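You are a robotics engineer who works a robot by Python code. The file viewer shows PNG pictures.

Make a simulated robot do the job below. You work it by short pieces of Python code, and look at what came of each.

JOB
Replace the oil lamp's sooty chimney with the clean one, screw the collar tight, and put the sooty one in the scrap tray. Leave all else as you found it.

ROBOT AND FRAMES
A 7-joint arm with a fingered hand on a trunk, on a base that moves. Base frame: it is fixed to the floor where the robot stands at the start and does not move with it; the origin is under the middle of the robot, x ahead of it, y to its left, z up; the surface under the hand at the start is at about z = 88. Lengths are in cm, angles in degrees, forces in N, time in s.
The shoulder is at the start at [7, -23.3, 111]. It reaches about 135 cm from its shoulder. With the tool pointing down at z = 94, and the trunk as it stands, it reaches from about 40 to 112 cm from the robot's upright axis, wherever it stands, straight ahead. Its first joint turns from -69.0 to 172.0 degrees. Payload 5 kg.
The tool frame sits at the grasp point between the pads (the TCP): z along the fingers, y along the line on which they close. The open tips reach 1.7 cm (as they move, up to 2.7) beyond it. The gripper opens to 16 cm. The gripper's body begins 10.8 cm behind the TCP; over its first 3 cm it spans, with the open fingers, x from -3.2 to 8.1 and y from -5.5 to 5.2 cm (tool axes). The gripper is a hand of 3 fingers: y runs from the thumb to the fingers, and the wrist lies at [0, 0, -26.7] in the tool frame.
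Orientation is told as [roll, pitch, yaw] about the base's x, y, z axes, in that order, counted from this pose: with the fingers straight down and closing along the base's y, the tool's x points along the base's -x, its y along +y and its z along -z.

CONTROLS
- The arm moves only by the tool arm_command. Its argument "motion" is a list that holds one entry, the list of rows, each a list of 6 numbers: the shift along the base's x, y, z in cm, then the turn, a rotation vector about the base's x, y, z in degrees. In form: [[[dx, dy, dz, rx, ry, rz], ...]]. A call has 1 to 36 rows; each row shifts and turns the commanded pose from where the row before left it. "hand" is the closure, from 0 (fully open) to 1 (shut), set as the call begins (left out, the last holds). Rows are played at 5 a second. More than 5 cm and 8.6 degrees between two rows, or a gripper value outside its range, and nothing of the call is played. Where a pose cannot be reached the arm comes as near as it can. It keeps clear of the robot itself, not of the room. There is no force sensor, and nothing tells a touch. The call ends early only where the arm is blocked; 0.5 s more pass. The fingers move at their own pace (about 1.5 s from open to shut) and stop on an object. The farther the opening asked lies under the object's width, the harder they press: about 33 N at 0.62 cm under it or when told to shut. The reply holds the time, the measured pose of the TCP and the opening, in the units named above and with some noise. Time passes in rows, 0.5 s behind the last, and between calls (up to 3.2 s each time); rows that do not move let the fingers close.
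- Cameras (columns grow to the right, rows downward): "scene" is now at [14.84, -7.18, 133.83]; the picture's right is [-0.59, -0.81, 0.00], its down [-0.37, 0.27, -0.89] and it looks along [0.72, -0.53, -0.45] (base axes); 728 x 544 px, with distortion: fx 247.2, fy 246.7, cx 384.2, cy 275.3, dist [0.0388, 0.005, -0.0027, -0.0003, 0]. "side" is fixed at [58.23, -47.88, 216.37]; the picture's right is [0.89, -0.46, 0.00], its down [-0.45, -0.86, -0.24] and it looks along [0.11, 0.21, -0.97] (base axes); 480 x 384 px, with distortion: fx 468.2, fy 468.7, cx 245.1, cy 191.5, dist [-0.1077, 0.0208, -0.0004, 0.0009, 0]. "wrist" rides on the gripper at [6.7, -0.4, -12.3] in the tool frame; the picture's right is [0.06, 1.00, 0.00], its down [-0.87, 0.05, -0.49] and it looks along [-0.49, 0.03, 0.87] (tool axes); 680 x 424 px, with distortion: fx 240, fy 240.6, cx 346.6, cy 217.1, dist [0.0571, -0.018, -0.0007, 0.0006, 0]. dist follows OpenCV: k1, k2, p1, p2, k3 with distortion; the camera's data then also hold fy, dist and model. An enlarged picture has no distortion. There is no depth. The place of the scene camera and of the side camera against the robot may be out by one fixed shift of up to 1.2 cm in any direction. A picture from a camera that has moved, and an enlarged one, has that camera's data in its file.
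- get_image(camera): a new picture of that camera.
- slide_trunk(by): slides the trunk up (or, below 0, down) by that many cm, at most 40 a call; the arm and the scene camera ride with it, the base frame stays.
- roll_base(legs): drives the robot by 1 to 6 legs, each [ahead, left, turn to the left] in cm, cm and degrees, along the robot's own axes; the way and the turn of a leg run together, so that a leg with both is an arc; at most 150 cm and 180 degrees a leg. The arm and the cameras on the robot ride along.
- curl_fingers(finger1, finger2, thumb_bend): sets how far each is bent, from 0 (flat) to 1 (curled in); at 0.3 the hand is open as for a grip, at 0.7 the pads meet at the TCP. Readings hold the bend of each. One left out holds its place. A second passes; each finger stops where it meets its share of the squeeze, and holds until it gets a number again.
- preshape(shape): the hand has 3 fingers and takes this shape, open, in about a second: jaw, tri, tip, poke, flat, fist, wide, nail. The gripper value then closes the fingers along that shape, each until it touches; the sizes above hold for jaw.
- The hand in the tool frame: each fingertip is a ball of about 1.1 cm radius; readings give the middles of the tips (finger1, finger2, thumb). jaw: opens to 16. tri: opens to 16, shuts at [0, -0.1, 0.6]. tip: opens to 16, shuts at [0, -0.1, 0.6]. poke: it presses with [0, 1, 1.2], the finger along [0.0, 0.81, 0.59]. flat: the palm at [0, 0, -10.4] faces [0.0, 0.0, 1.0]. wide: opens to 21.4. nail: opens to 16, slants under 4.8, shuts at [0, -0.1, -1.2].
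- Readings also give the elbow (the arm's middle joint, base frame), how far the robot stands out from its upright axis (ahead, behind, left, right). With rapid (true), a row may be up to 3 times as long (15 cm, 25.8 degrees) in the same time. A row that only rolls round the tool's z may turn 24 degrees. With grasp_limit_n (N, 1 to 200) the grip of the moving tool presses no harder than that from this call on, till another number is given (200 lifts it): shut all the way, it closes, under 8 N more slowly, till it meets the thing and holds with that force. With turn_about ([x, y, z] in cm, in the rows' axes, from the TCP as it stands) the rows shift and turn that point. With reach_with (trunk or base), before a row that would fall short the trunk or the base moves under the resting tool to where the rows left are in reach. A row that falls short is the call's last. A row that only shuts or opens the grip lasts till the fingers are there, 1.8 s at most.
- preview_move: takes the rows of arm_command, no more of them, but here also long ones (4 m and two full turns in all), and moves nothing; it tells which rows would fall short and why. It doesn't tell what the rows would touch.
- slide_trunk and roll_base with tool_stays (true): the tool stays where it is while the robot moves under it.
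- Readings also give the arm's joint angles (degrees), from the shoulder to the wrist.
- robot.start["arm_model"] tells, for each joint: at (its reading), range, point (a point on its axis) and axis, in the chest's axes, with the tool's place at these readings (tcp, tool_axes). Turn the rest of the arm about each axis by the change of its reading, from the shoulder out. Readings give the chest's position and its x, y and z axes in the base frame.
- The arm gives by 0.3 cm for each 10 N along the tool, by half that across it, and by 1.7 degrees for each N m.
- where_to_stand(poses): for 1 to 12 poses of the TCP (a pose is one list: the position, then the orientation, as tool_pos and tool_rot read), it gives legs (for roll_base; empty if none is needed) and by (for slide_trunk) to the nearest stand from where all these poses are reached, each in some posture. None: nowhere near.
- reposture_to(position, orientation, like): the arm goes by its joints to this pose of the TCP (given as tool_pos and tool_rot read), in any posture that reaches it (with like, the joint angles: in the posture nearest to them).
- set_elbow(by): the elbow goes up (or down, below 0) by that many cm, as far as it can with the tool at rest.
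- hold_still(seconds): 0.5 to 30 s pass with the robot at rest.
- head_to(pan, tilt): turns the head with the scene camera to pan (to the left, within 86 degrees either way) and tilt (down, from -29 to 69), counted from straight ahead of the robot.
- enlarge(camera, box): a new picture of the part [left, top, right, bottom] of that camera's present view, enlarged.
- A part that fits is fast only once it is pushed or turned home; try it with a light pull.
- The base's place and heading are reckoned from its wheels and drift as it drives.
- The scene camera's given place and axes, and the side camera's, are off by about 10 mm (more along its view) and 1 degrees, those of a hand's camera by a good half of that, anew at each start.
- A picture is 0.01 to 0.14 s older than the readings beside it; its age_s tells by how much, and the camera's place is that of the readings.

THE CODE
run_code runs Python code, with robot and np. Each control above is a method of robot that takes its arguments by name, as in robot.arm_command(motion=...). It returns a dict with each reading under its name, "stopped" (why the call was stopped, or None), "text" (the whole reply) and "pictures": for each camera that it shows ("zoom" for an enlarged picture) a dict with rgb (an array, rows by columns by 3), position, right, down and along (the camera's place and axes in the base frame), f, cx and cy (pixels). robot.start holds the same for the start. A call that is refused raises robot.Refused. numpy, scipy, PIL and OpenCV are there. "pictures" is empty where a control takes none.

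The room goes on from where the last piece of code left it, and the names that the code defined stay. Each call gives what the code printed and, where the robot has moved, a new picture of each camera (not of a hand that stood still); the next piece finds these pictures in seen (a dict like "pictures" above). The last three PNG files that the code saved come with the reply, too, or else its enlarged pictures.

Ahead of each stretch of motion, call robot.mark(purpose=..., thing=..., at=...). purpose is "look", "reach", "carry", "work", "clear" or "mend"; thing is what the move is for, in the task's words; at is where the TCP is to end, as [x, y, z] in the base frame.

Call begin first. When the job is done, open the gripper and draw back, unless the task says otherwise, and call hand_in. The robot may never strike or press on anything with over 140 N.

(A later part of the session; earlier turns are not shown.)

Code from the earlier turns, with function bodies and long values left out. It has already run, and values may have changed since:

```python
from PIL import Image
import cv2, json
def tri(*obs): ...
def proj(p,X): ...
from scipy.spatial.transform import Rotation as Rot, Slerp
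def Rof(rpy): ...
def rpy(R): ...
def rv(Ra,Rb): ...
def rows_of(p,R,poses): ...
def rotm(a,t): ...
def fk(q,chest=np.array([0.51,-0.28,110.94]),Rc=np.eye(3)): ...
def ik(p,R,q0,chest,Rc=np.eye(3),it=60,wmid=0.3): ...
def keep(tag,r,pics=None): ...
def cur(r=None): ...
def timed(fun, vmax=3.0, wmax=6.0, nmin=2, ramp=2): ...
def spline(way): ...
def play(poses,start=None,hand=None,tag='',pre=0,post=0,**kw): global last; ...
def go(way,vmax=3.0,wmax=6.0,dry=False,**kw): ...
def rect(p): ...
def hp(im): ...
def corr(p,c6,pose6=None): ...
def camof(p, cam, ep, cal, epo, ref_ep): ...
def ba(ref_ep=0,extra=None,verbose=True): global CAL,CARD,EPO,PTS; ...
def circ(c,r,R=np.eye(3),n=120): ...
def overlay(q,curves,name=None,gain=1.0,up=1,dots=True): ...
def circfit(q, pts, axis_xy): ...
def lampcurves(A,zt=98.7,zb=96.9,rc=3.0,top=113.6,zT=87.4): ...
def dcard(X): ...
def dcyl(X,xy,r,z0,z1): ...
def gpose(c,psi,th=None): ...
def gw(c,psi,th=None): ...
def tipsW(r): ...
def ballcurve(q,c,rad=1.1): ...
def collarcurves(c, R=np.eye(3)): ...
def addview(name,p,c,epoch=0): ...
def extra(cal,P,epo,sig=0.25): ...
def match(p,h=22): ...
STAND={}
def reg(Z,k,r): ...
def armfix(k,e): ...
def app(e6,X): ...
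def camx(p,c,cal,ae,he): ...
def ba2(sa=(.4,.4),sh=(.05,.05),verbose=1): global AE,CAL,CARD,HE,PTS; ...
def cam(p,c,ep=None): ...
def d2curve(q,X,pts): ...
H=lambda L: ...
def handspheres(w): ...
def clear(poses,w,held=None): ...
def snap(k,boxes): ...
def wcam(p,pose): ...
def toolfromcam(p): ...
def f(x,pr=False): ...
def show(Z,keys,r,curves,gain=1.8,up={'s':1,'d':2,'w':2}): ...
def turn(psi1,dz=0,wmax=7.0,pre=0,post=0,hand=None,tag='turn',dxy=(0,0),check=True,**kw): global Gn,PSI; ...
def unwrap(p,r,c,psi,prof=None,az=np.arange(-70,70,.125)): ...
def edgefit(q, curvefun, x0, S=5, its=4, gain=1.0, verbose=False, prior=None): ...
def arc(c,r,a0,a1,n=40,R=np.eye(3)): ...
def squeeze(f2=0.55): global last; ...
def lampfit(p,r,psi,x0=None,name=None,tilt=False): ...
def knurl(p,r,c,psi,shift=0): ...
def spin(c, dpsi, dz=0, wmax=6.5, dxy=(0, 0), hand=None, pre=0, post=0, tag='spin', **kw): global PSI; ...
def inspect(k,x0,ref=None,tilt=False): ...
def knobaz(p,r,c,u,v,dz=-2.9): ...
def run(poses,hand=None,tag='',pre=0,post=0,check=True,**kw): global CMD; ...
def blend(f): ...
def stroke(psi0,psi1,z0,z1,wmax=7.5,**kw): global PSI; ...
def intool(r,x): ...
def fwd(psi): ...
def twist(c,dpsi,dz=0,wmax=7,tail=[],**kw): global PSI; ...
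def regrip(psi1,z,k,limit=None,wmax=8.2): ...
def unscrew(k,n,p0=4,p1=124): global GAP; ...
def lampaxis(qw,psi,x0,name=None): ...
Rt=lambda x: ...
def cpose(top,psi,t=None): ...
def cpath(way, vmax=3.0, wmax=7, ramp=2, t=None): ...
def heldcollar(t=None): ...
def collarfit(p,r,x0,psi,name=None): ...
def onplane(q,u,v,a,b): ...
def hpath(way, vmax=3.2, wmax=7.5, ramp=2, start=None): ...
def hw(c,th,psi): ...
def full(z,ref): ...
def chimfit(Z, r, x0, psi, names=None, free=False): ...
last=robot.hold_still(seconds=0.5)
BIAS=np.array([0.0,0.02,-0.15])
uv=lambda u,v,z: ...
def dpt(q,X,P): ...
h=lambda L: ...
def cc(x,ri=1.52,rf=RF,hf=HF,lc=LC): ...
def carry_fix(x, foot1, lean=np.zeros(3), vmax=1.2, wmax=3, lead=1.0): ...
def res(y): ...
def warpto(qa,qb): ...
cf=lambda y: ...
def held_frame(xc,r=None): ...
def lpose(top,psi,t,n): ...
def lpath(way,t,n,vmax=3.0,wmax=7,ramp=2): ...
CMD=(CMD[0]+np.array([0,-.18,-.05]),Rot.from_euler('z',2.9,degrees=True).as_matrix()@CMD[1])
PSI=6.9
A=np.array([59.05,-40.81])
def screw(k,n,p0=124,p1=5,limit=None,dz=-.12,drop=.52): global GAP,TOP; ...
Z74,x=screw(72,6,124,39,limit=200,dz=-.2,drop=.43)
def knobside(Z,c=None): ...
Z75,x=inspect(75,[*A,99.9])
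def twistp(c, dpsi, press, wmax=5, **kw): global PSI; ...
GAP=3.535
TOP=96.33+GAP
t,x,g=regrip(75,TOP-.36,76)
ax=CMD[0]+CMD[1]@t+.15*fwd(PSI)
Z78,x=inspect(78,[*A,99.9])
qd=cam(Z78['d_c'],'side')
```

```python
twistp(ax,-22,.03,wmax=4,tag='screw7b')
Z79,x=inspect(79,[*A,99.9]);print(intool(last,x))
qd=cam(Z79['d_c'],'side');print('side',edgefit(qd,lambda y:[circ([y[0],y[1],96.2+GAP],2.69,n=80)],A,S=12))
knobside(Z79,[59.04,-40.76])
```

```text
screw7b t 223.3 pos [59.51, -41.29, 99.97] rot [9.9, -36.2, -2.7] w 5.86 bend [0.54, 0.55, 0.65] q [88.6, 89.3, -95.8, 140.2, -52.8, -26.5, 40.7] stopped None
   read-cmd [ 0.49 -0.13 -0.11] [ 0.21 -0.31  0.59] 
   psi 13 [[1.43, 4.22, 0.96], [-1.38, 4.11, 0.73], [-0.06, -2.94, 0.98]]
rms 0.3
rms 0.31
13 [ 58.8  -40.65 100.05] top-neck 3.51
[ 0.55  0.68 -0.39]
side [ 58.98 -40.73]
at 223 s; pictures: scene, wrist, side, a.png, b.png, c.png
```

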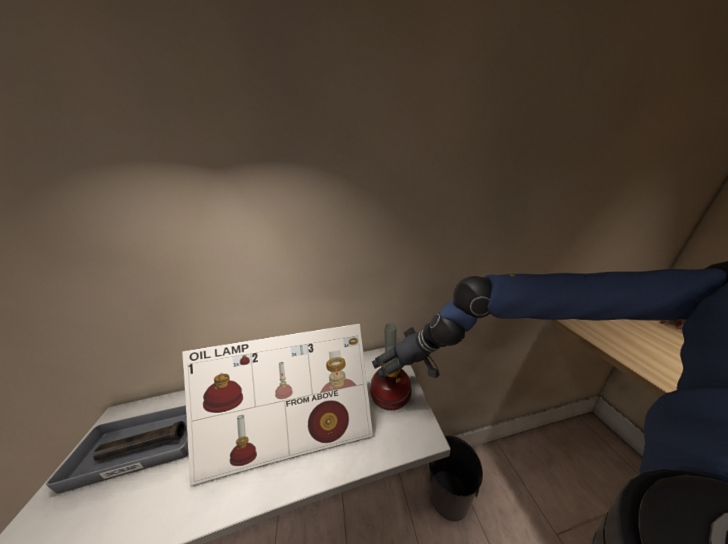

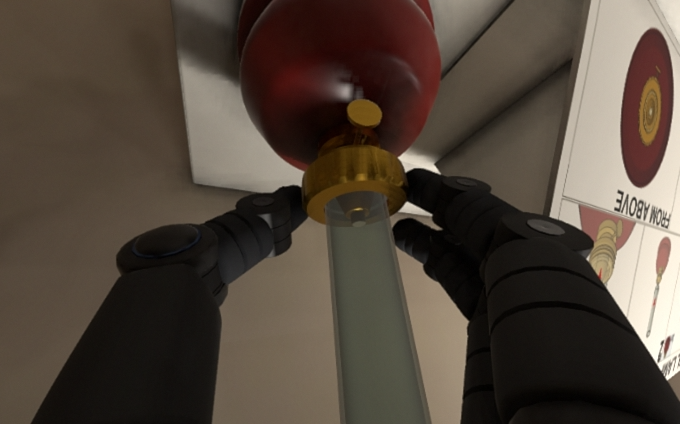

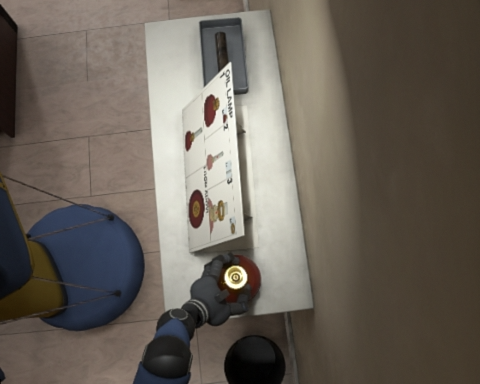

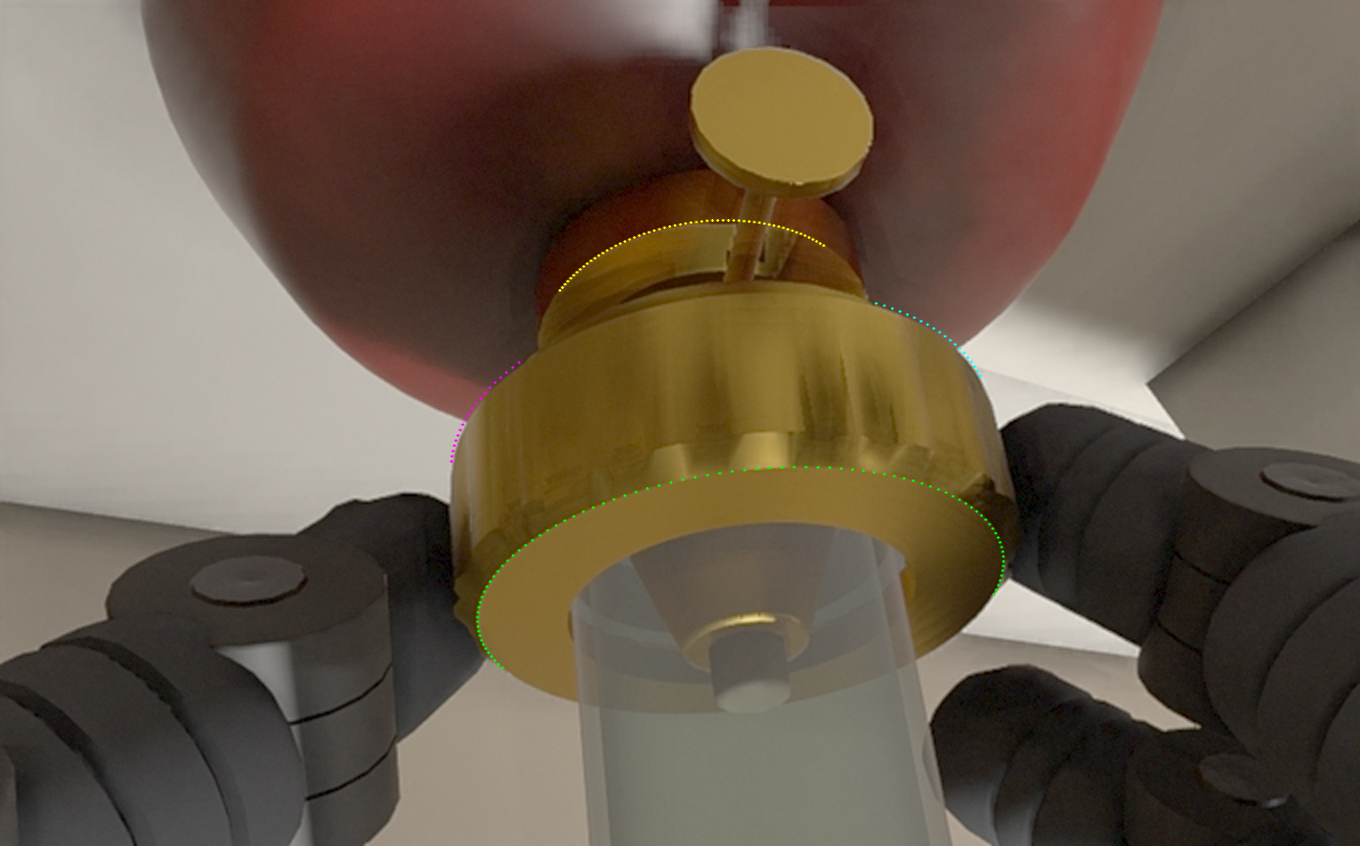

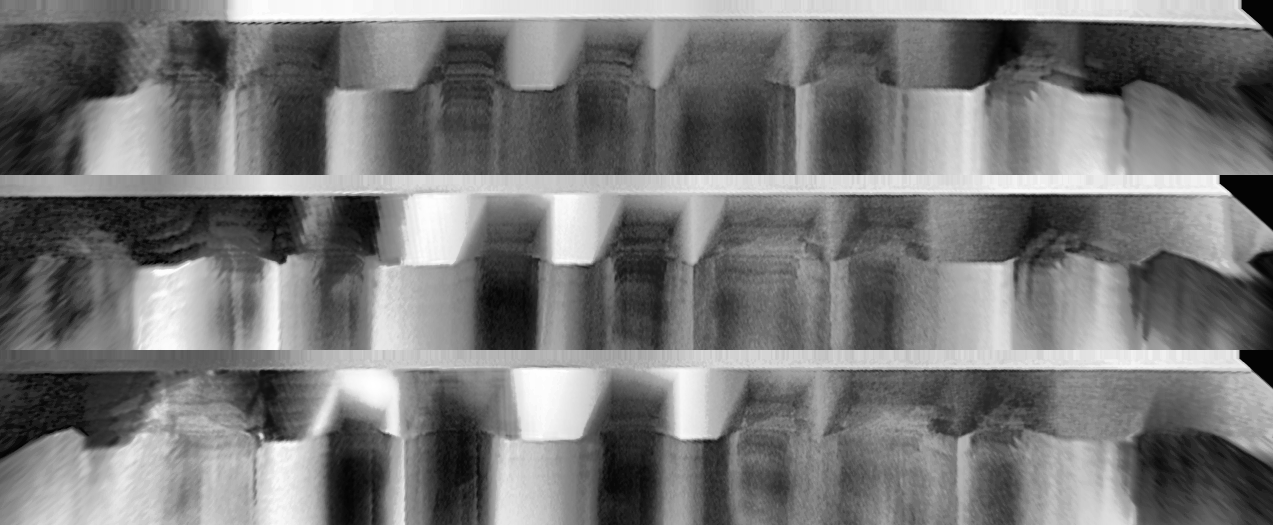

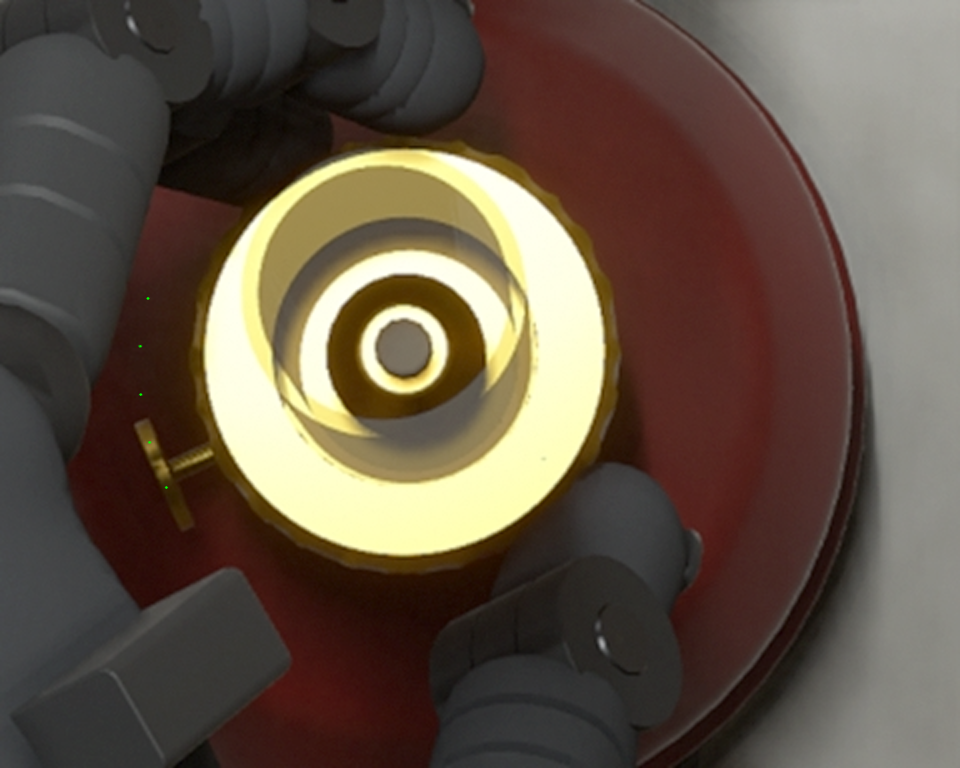

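```python
def knobfit(q,x,g,b0):
    def cf(y):
        b=np.radians(y[0]);e=np.array([np.cos(b),np.sin(b),0]);s=np.array([-np.sin(b),np.cos(b),0]);t_=np.radians(np.linspace(170,370,50))
        return [np.array([x[0],x[1],x[2]-g+y[1]])+y[2]*e+.73*(np.outer(np.cos(t_),s)+np.outer(np.sin(t_),[0,0,1]))]
    y=np.array([b0,.62,3.85])
    for S in (14,7,4): y=edgefit(q,cf,y,S=S,its=2,prior=lambda y:np.array([(y[2]-3.85)*20]))
    return y,cf(y)
rows_=[];ov=[]
for k_,b0 in ((7,159),(8,159),(9,159),(10,159),(11,159),(12,159),(77,177),(78,177),(79,177)):
    Z_=globals()['Z%d'%k_];r_=STAND[k_]['r'];p_,R_=cur(r_);psi_=np.degrees(np.arctan2(R_[1,2],R_[0,2]))
    GAP=3.53;x_,g_=lampfit(Z_['w_lamp'],r_,round(psi_,1),p_+R_@np.array([.3,.45,0]))
    y_,cv_=knobfit(wcam(Z_['w_lamp'],cur(r_)),x_,g_,b0);print('   stand',k_,'t',r_['time'],'knob',y_)
    ov.append(overlay(wcam(Z_['w_lamp'],cur(r_)),cv_,None,1.6,1)[:300,160:560])
    prof=[(2.67+t*.21,-t*.2) for t in np.arange(-.3,1,.025)]+[(2.88,-z) for z in np.arange(.2,.45,.006)]
    az=np.arange(110,330,.15)
    im=unwrap(Z_['w_c'],r_,x_,-180,prof,az=az+b0-159);im[:8]=im[8]
    gi=cv2.createCLAHE(4,(12,1)).apply(cv2.cvtColor(im,cv2.COLOR_RGB2GRAY));gi[:,abs(az+b0-159-180-psi_)>62]=0
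    cv2.putText(gi,str(k_),(2,30),0,.8,255,2);rows_.append(gi)
Image.fromarray(np.concatenate(rows_)).save('a.png')
Image.fromarray(np.concatenate([np.concatenate(ov[i:i+3],1) for i in (0,3,6)])).save('b.png')
```

```text
rms 0.46
rms 0.29
106.8 [ 59.44 -42.37  99.94] top-neck 3.518
   stand 7 t 20.4 knob [158.77   0.53   3.86]
rms 0.39
rms 0.23
-0.5 [ 59.28 -42.11  99.93] top-neck 3.54
   stand 8 t 25.4 knob [162.43   1.17   4.26]
rms 0.29
rms 0.27
-0.9 [ 59.22 -42.1   99.94] top-neck 3.492
   stand 9 t 26.4 knob [162.12   1.02   4.12]
rms 0.27
rms 0.24
36.2 [ 59.55 -41.64  99.96] top-neck 3.506
   stand 10 t 29.1 knob [147.64   0.3    3.68]
rms 0.61
rms 0.24
69.3 [ 59.58 -41.45  99.95] top-neck 3.557
   stand 11 t 31.3 knob [175.1    1.58   3.8 ]
rms 0.39
rms 0.3
108.5 [ 59.74 -41.51  99.95] top-neck 3.577
   stand 12 t 33.3 knob [158.83   1.     3.86]
rms 0.3
rms 0.25
74.5 [ 59.01 -40.75  99.87] top-neck 3.567
   stand 77 t 219.2 knob [179.72   0.79   3.81]
rms 0.18
rms 0.2
35.3 [ 58.76 -40.76  99.97] top-neck 3.498
   stand 78 t 221.5 knob [179.45   0.73   3.87]
rms 0.38
rms 0.27
13.8 [ 58.82 -40.65 100.04] top-neck 3.516
   stand 79 t 223.3 knob [179.78   1.17   4.25]
at 223 s; pictures: a.png, b.png
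```

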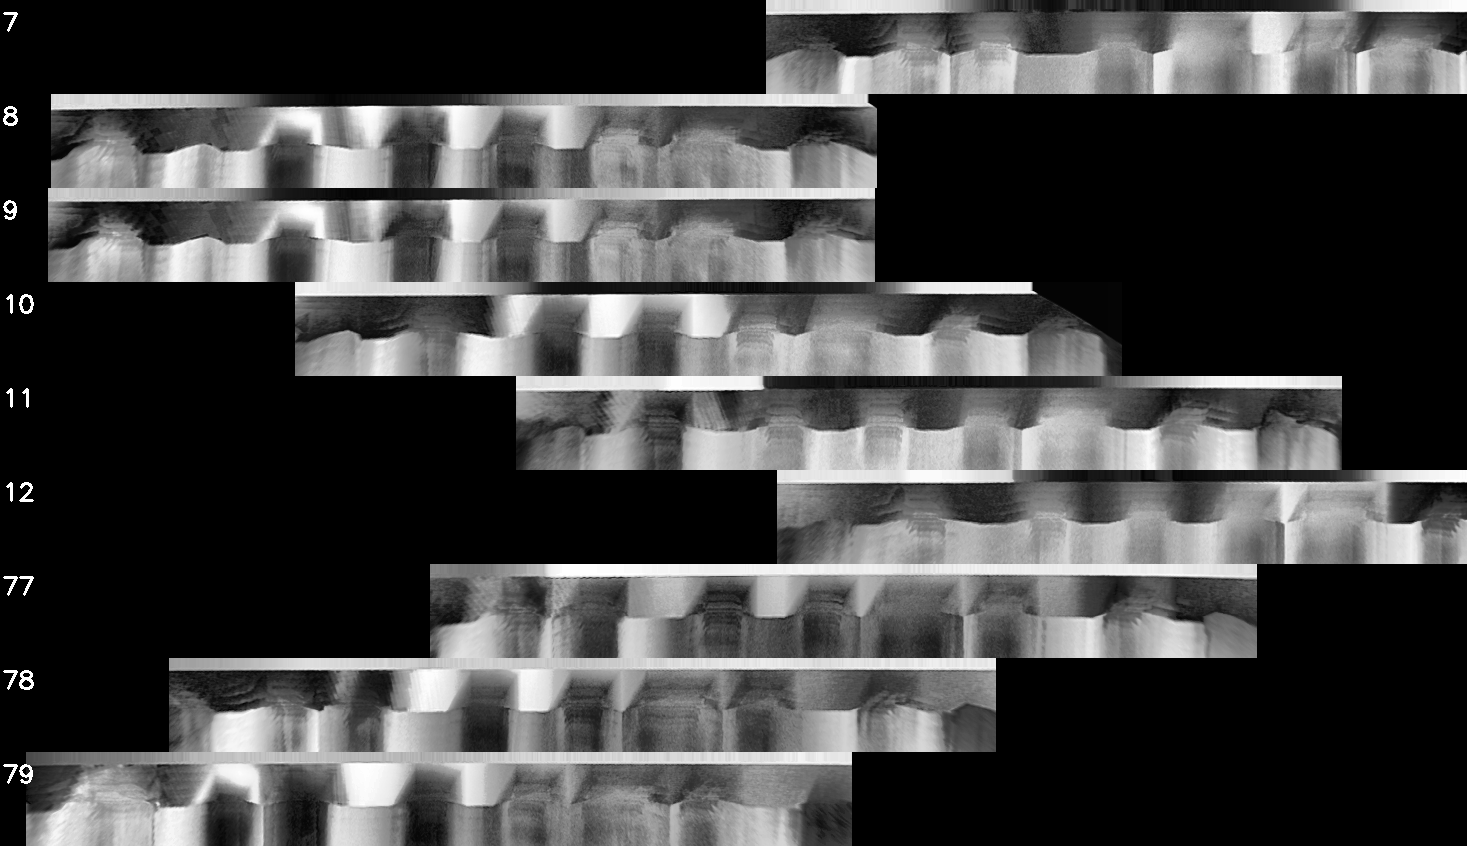

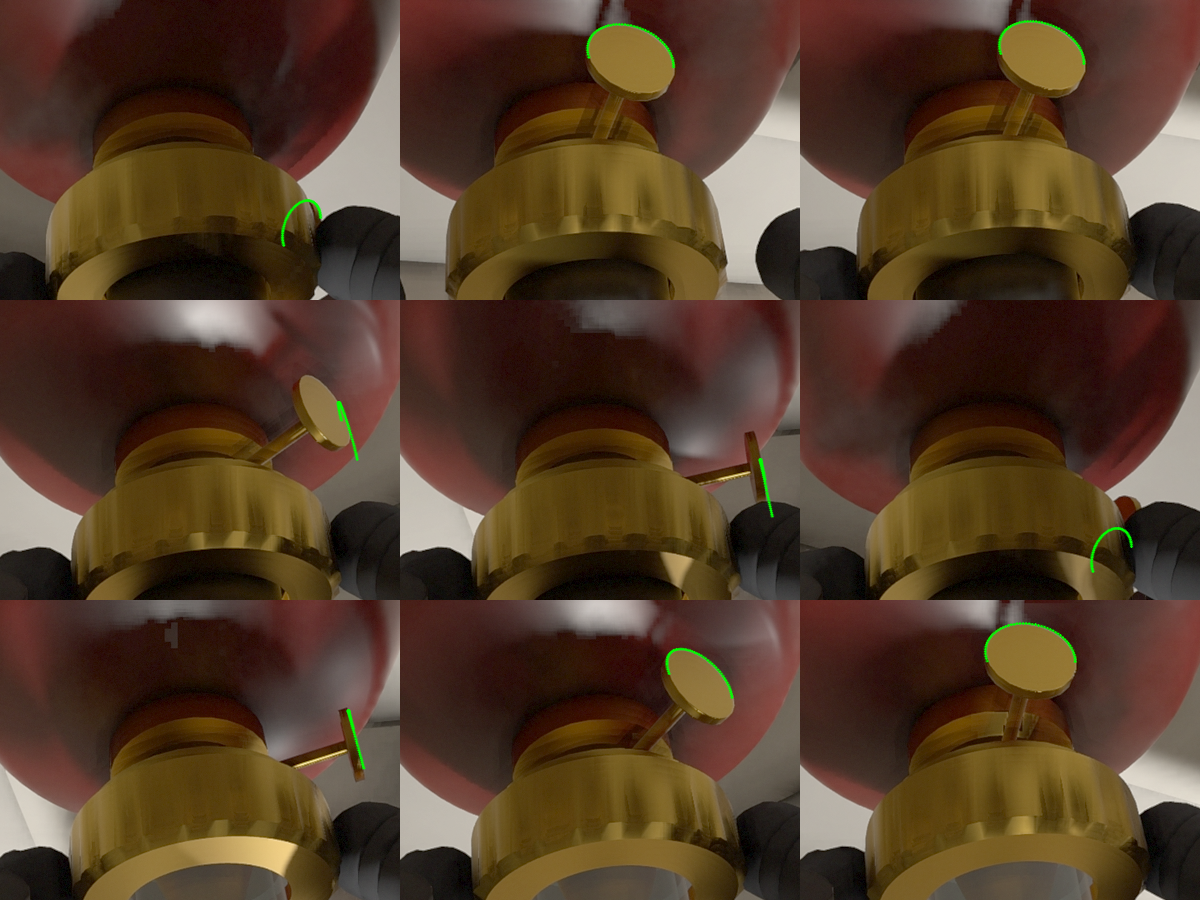

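```python
def band(k_,key='w_c'):
    Z_=globals().get('Z%d'%k_)
    if Z_ is None or key not in Z_ or 'w_lamp' not in Z_: return None
    r_=STAND[k_]['r'];p_,R_=cur(r_);psi_=np.degrees(np.arctan2(R_[1,2],R_[0,2]));m=180+psi_
    q=wcam(Z_['w_lamp'],cur(r_));qc=wcam(Z_[key],cur(r_))
    cf=lambda x:[arc(x[:3],2.69,m-100,m+100,90),arc(x[:3],1.78,m-70,m+70,50)]
    x=p_+R_@np.array([.3,.45,0])
    cf0=lambda x:[arc(x[:3],2.67,m-100,m+100,90),arc(x[:3]-[0,0,1.72],2.88,m-70,m-35,20),arc(x[:3]-[0,0,1.72],2.88,m+35,m+70,20)]
    for S in (22,12,6,4): x=edgefit(q,cf0,x,S=S,its=2)
    # profile down the front, on the collar's cylinder
    zs=np.arange(1.3,2.9,.004);az=np.arange(-22,22,.25)
    a=np.radians(m+az);X=np.stack([x[0]+2.88*np.cos(a)+0*zs[:,None],x[1]+2.88*np.sin(a)+0*zs[:,None],x[2]-zs[:,None]+0*a],-1)
    mm=proj(qc,X.reshape(-1,3)).reshape(X.shape[:2]+(2,)).astype(np.float32)
    im=cv2.remap(qc['rgb'],mm[...,0],mm[...,1],cv2.INTER_CUBIC).astype(float)
    im=(im/np.percentile(im[...,0],97)).clip(0,1)**.8*255
    el=np.degrees(np.arctan2(qc['position'][2]-x[2]+1.7,np.linalg.norm(qc['position'][:2]-x[:2])-2.88))
    im=np.ascontiguousarray(im.astype(np.uint8));cv2.putText(im,'%d'%k_,(2,20),0,.7,(255,255,255),2)
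    print(k_,'psi %.0f elev %.1f'%(psi_,el));return im
ims=[band(k_) for k_ in (7,8,9,74,75,77,78,79)]
im=np.concatenate([i_ for i_ in ims if i_ is not None],1)
Image.fromarray(cv2.resize(im,None,fx=1,fy=2,interpolation=cv2.INTER_CUBIC)).save('a.png')
```

```text
7 psi 107 elev 40.2
8 psi -0 elev 40.5
9 psi -1 elev 40.7
74 psi 39 elev 39.6
75 psi 5 elev 39.1
77 psi 74 elev 39.7
78 psi 35 elev 39.8
79 psi 14 elev 40.1
at 223 s; pictures: a.png
```

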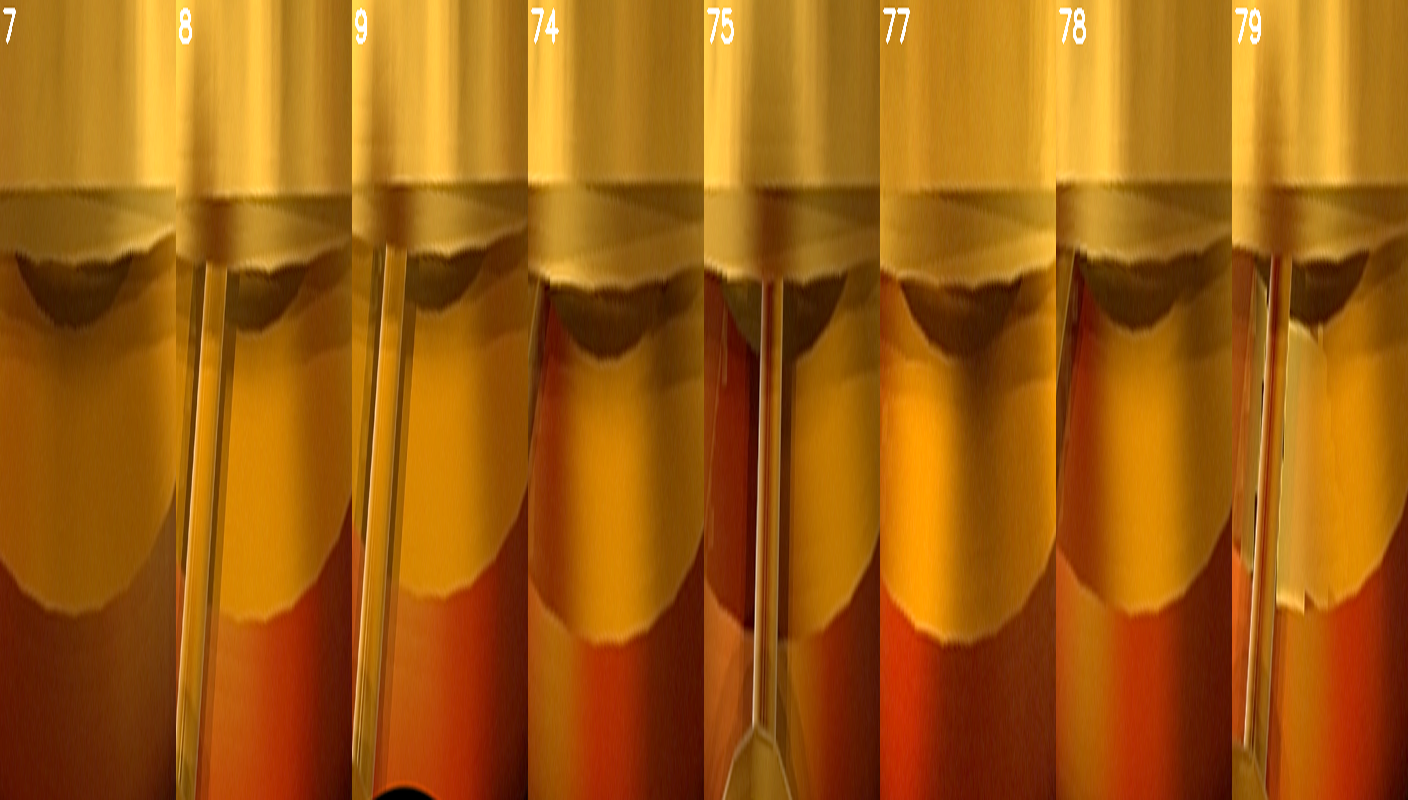

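```python
GAP=3.505;TOP=96.33+GAP;A=np.array([59.02,-40.80])
robot.mark(purpose='work',thing='collar',at=list(map(float,gpose([*A,TOP-.6],30)[0])))
t,x,g=regrip(50,TOP-.36,80)
ax=CMD[0]+CMD[1]@t+.15*fwd(PSI);print('axis',ax);assert np.linalg.norm(ax[:2]-A)<.35
squeeze();Z81,x=inspect(81,x)
twistp(ax,-18,.35,wmax=3.5,tag='snug')
Z82,x=inspect(82,[*A,99.9]);print(intool(last,x))
qd=cam(Z82['d_c'],'side');print('side',edgefit(qd,lambda y:[circ([y[0],y[1],96.2+GAP],2.69,n=80)],A,S=12))
knobside(Z82,[59.02,-40.76])
```

```text
back t 225.2 pos [59.5, -40.91, 99.96] rot [9.7, -36.3, 33.8] w 7.38 bend [0.52, 0.52, 0.52] q [86.7, 91.6, -93.4, 129.5, -48.5, 3.8, 0.4] stopped None
   read-cmd [ 0.14  0.04 -0.47] [ 0.28 -0.3  -0.03] 
rms 0.26
rms 0.22
50 [ 58.95 -40.67  99.88] top-neck 3.513
collar top in tool [ 0.3   0.52 -0.04] wanted [0.31 0.29 0.14]
axis [ 58.91 -40.59 100.35]
squeeze t 226.2 [0.53, 0.55, 0.65] [[1.45, 4.21, 1.0], [-1.52, 4.05, 0.72], [0.05, -2.94, 0.9]] w 5.9 pinch [ 59.   -40.7   98.97] z [ 99.01 100.96  98.93] sep 7.29 None
rms 0.25
rms 0.22
50 [ 58.85 -40.84  99.92] top-neck 3.5
snug t 228.2 pos [59.55, -41.36, 99.78] rot [9.5, -36.4, 16.6] w 5.85 bend [0.53, 0.55, 0.65] q [85.3, 92.3, -92.9, 135.1, -47.1, -10.6, 17.4] stopped None
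   read-cmd [ 0.32 -0.29 -0.3 ] [ 0.05 -0.51  0.65] 
   psi 32 [[1.45, 4.21, 1.0], [-1.52, 4.05, 0.72], [0.05, -2.9, 0.93]]
rms 0.26
rms 0.29
32 [ 58.56 -40.99  99.84] top-neck 3.494
[ 0.64  0.71 -0.43]
side [ 58.82 -40.77]
at 228 s; pictures: scene, wrist, side, a.png, b.png, c.png
```

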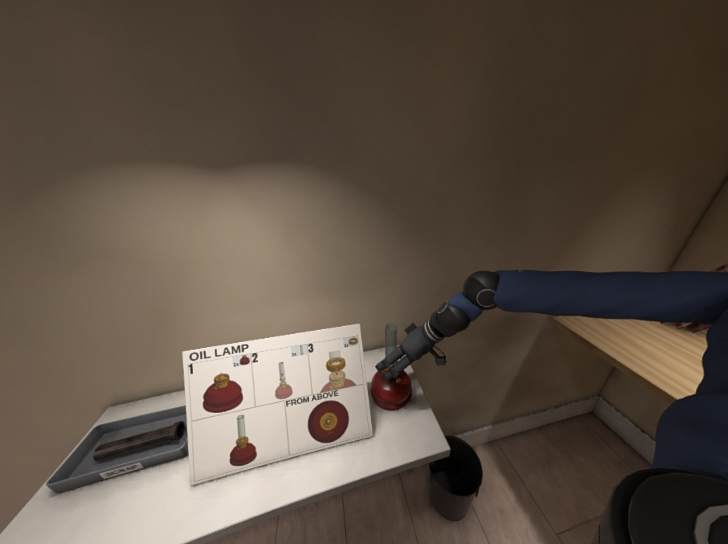

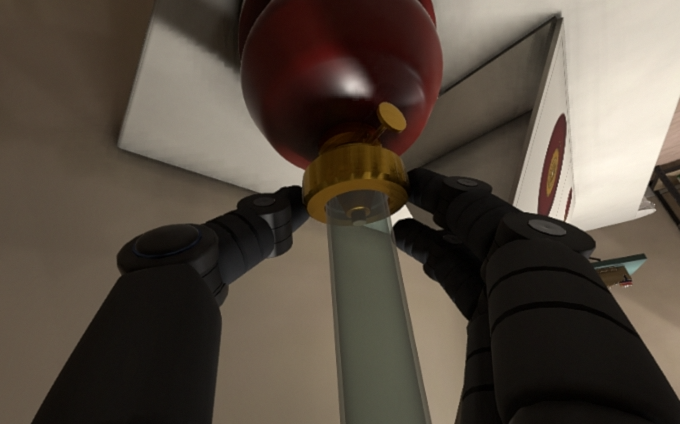

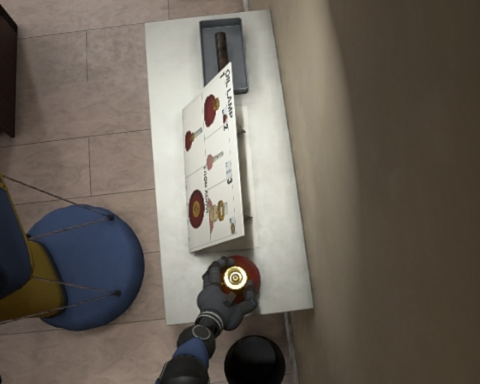

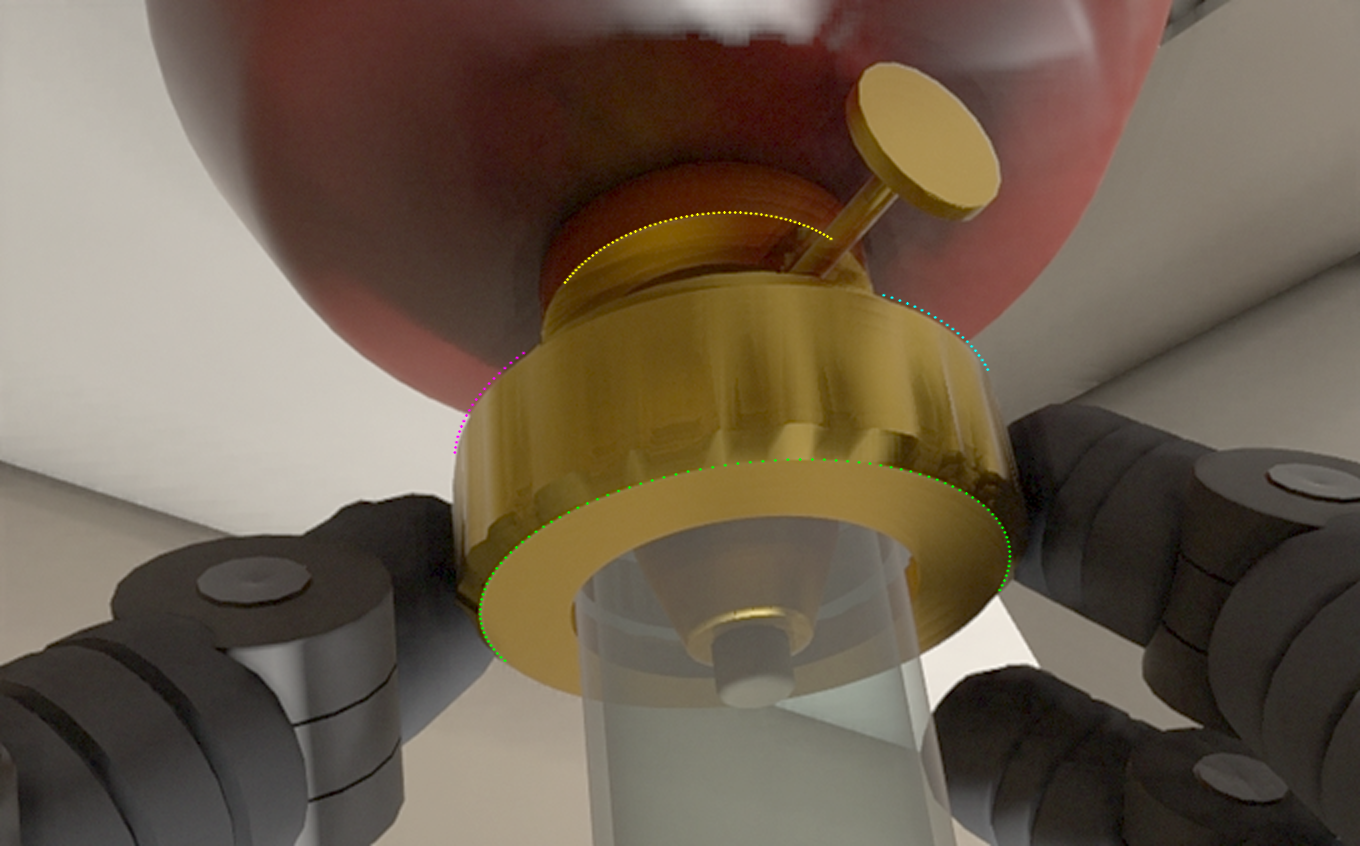

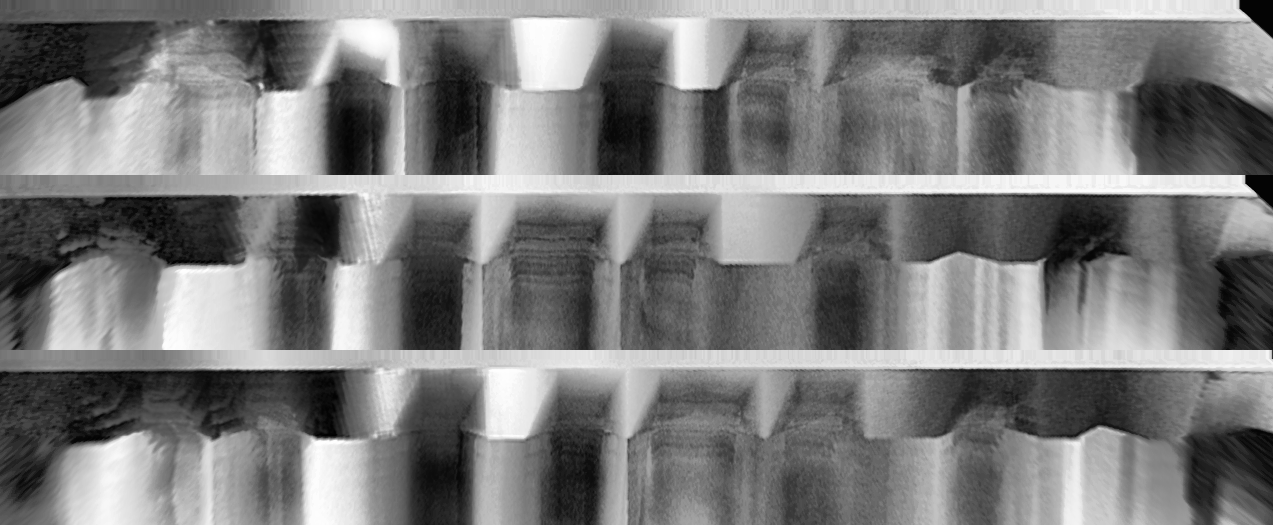

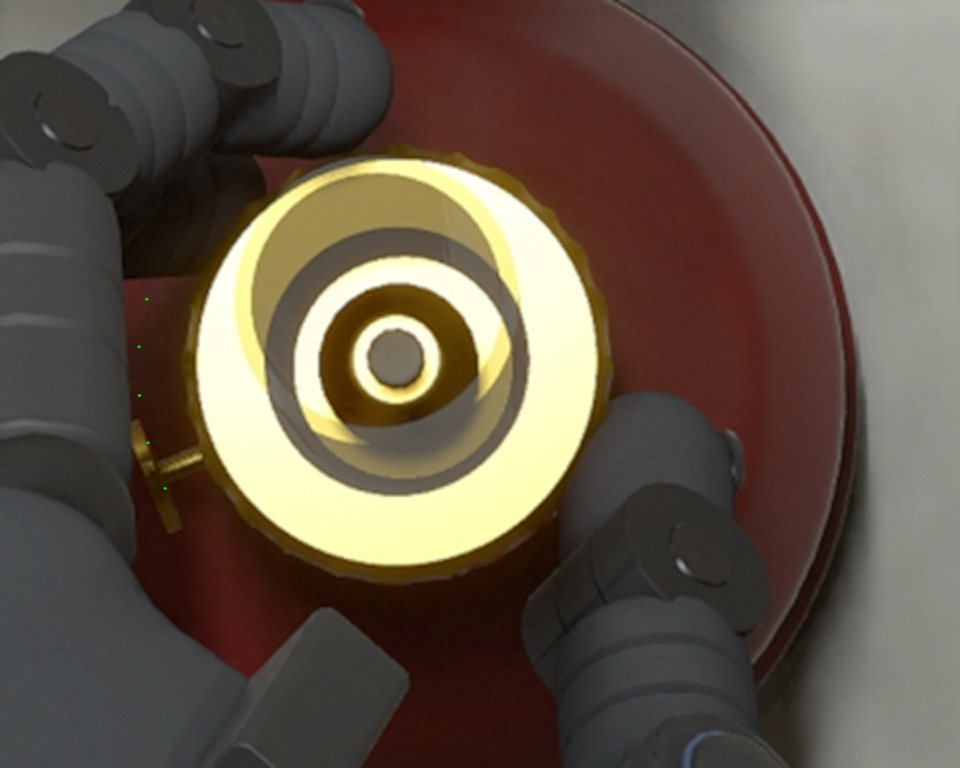

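```python
A=np.array([58.85,-40.8])
st=CMD[0]+BIAS;e=rpy(CMD[1])
way=[(st-5*fwd(32)+[0,0,1.5],e),(st-12*fwd(42)+[0,0,7],[6,-36,28]),(st-18*fwd(52)+[0,0,13],[3,-35,36])]
ps=hpath(way,vmax=3,wmax=6,ramp=2)
print(len(ps),robot.preview_move(motion=[rows_of(*CMD,ps)])['text'])
for w_ in (7.3,11,16): print(w_,clear([CMD]+ps,w_))
print([round(float(np.linalg.norm(p_-26.7*R_[:,2]-[7,-23.3,133])),1) for p_,R_ in ps],ps[-1][0])
print([clear([(p_,R_)],11)['chim'][0] for p_,R_ in ps])
```

```text
10 every row is in reach
fingertips at the last pose, as now bent (base frame): [[45.2, -52.3, 111.2], [47.1, -51.1, 113.1], [50.5, -57.3, 111.8]]
7.3 {'card': (2.1, 0), 'wall': (15.2, 0), 'chim': (1.2, 2), 'collar': (0.5, 0), 'body': (2.5, 0), 'knob': (2.7, 2), 'clean': (55.9, 0), 'table': (9.7, 0)}
11 {'card': (0.8, 0), 'wall': (13.9, 0), 'chim': (1.7, 0), 'collar': (2.3, 0), 'body': (3.0, 0), 'knob': (4.2, 2), 'clean': (54.3, 0), 'table': (9.5, 0)}
16 {'card': (-0.7, 0), 'wall': (12.3, 0), 'chim': (1.7, 0), 'collar': (4.8, 0), 'body': (4.6, 0), 'knob': (6.5, 2), 'clean': (52.3, 0), 'table': (9.1, 0)}
[47.7, 46.8, 45.9, 45.9, 46.4, 47.4, 48.5, 49.9, 50.9, 51.5] [ 48.14 -55.26 113.08]
[2.5, 3.0, 3.4, 4.6, 6.4, 8.1, 9.8, 11.4, 12.5, 13.0]
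at 228 s; pictures: scene, wrist, side
```

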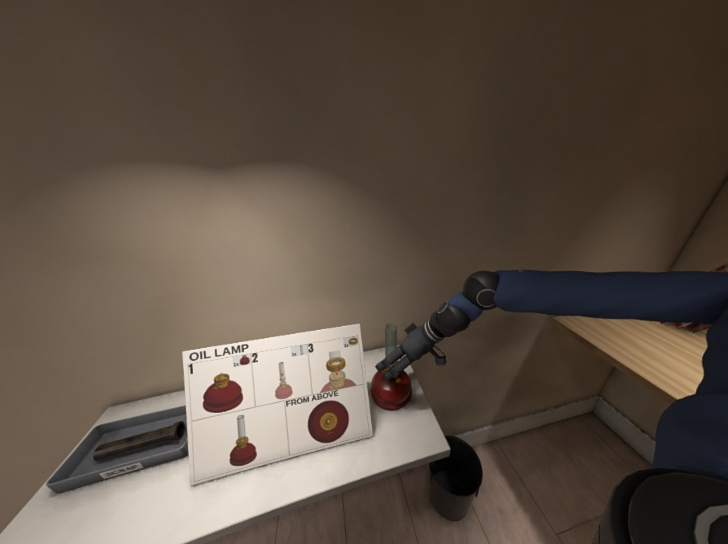

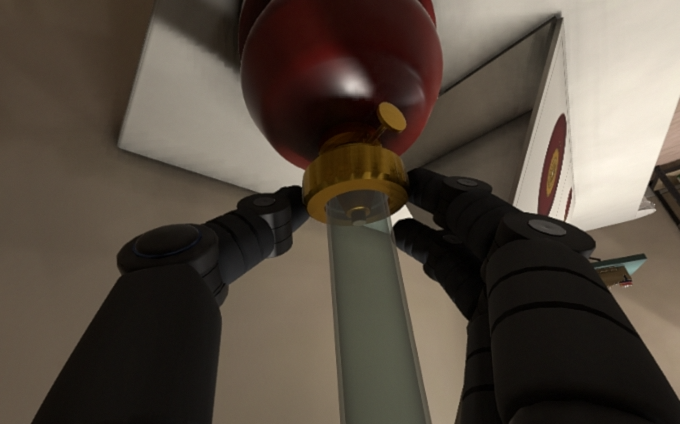

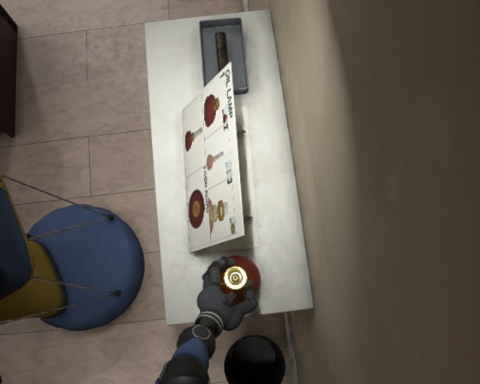

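```python
robot.mark(purpose='clear',thing='collar',at=list(map(float,ps[-1][0])))
r=run(ps,hand=0.47,pre=1,tag='clear')
Z83=snap(83,{'s_lamp':[345,312,440,418],'s_seat':[372,350,412,390],'s_tray':[40,395,200,500],'d_c':[204,248,276,310],'d_tray':[180,10,270,100],'w_all':[240,0,440,140]})
for k_,n_ in (('s_lamp','a'),('s_tray','b'),('w_all','c')): overlay(Z83[k_],[],n_+'.png',1.5,2)
```

```text
clear t 231.9 pos [48.34, -55.29, 112.68] rot [3.2, -35.3, 35.7] w 8.56 bend [0.49, 0.49, 0.48] q [93.5, 110.0, -78.8, 131.1, -67.0, 18.7, -8.2] stopped None
   read-cmd [ 0.2  -0.03 -0.4 ] [ 0.31 -0.15 -0.18]
at 232 s; pictures: scene, wrist, side, a.png, b.png, c.png
```

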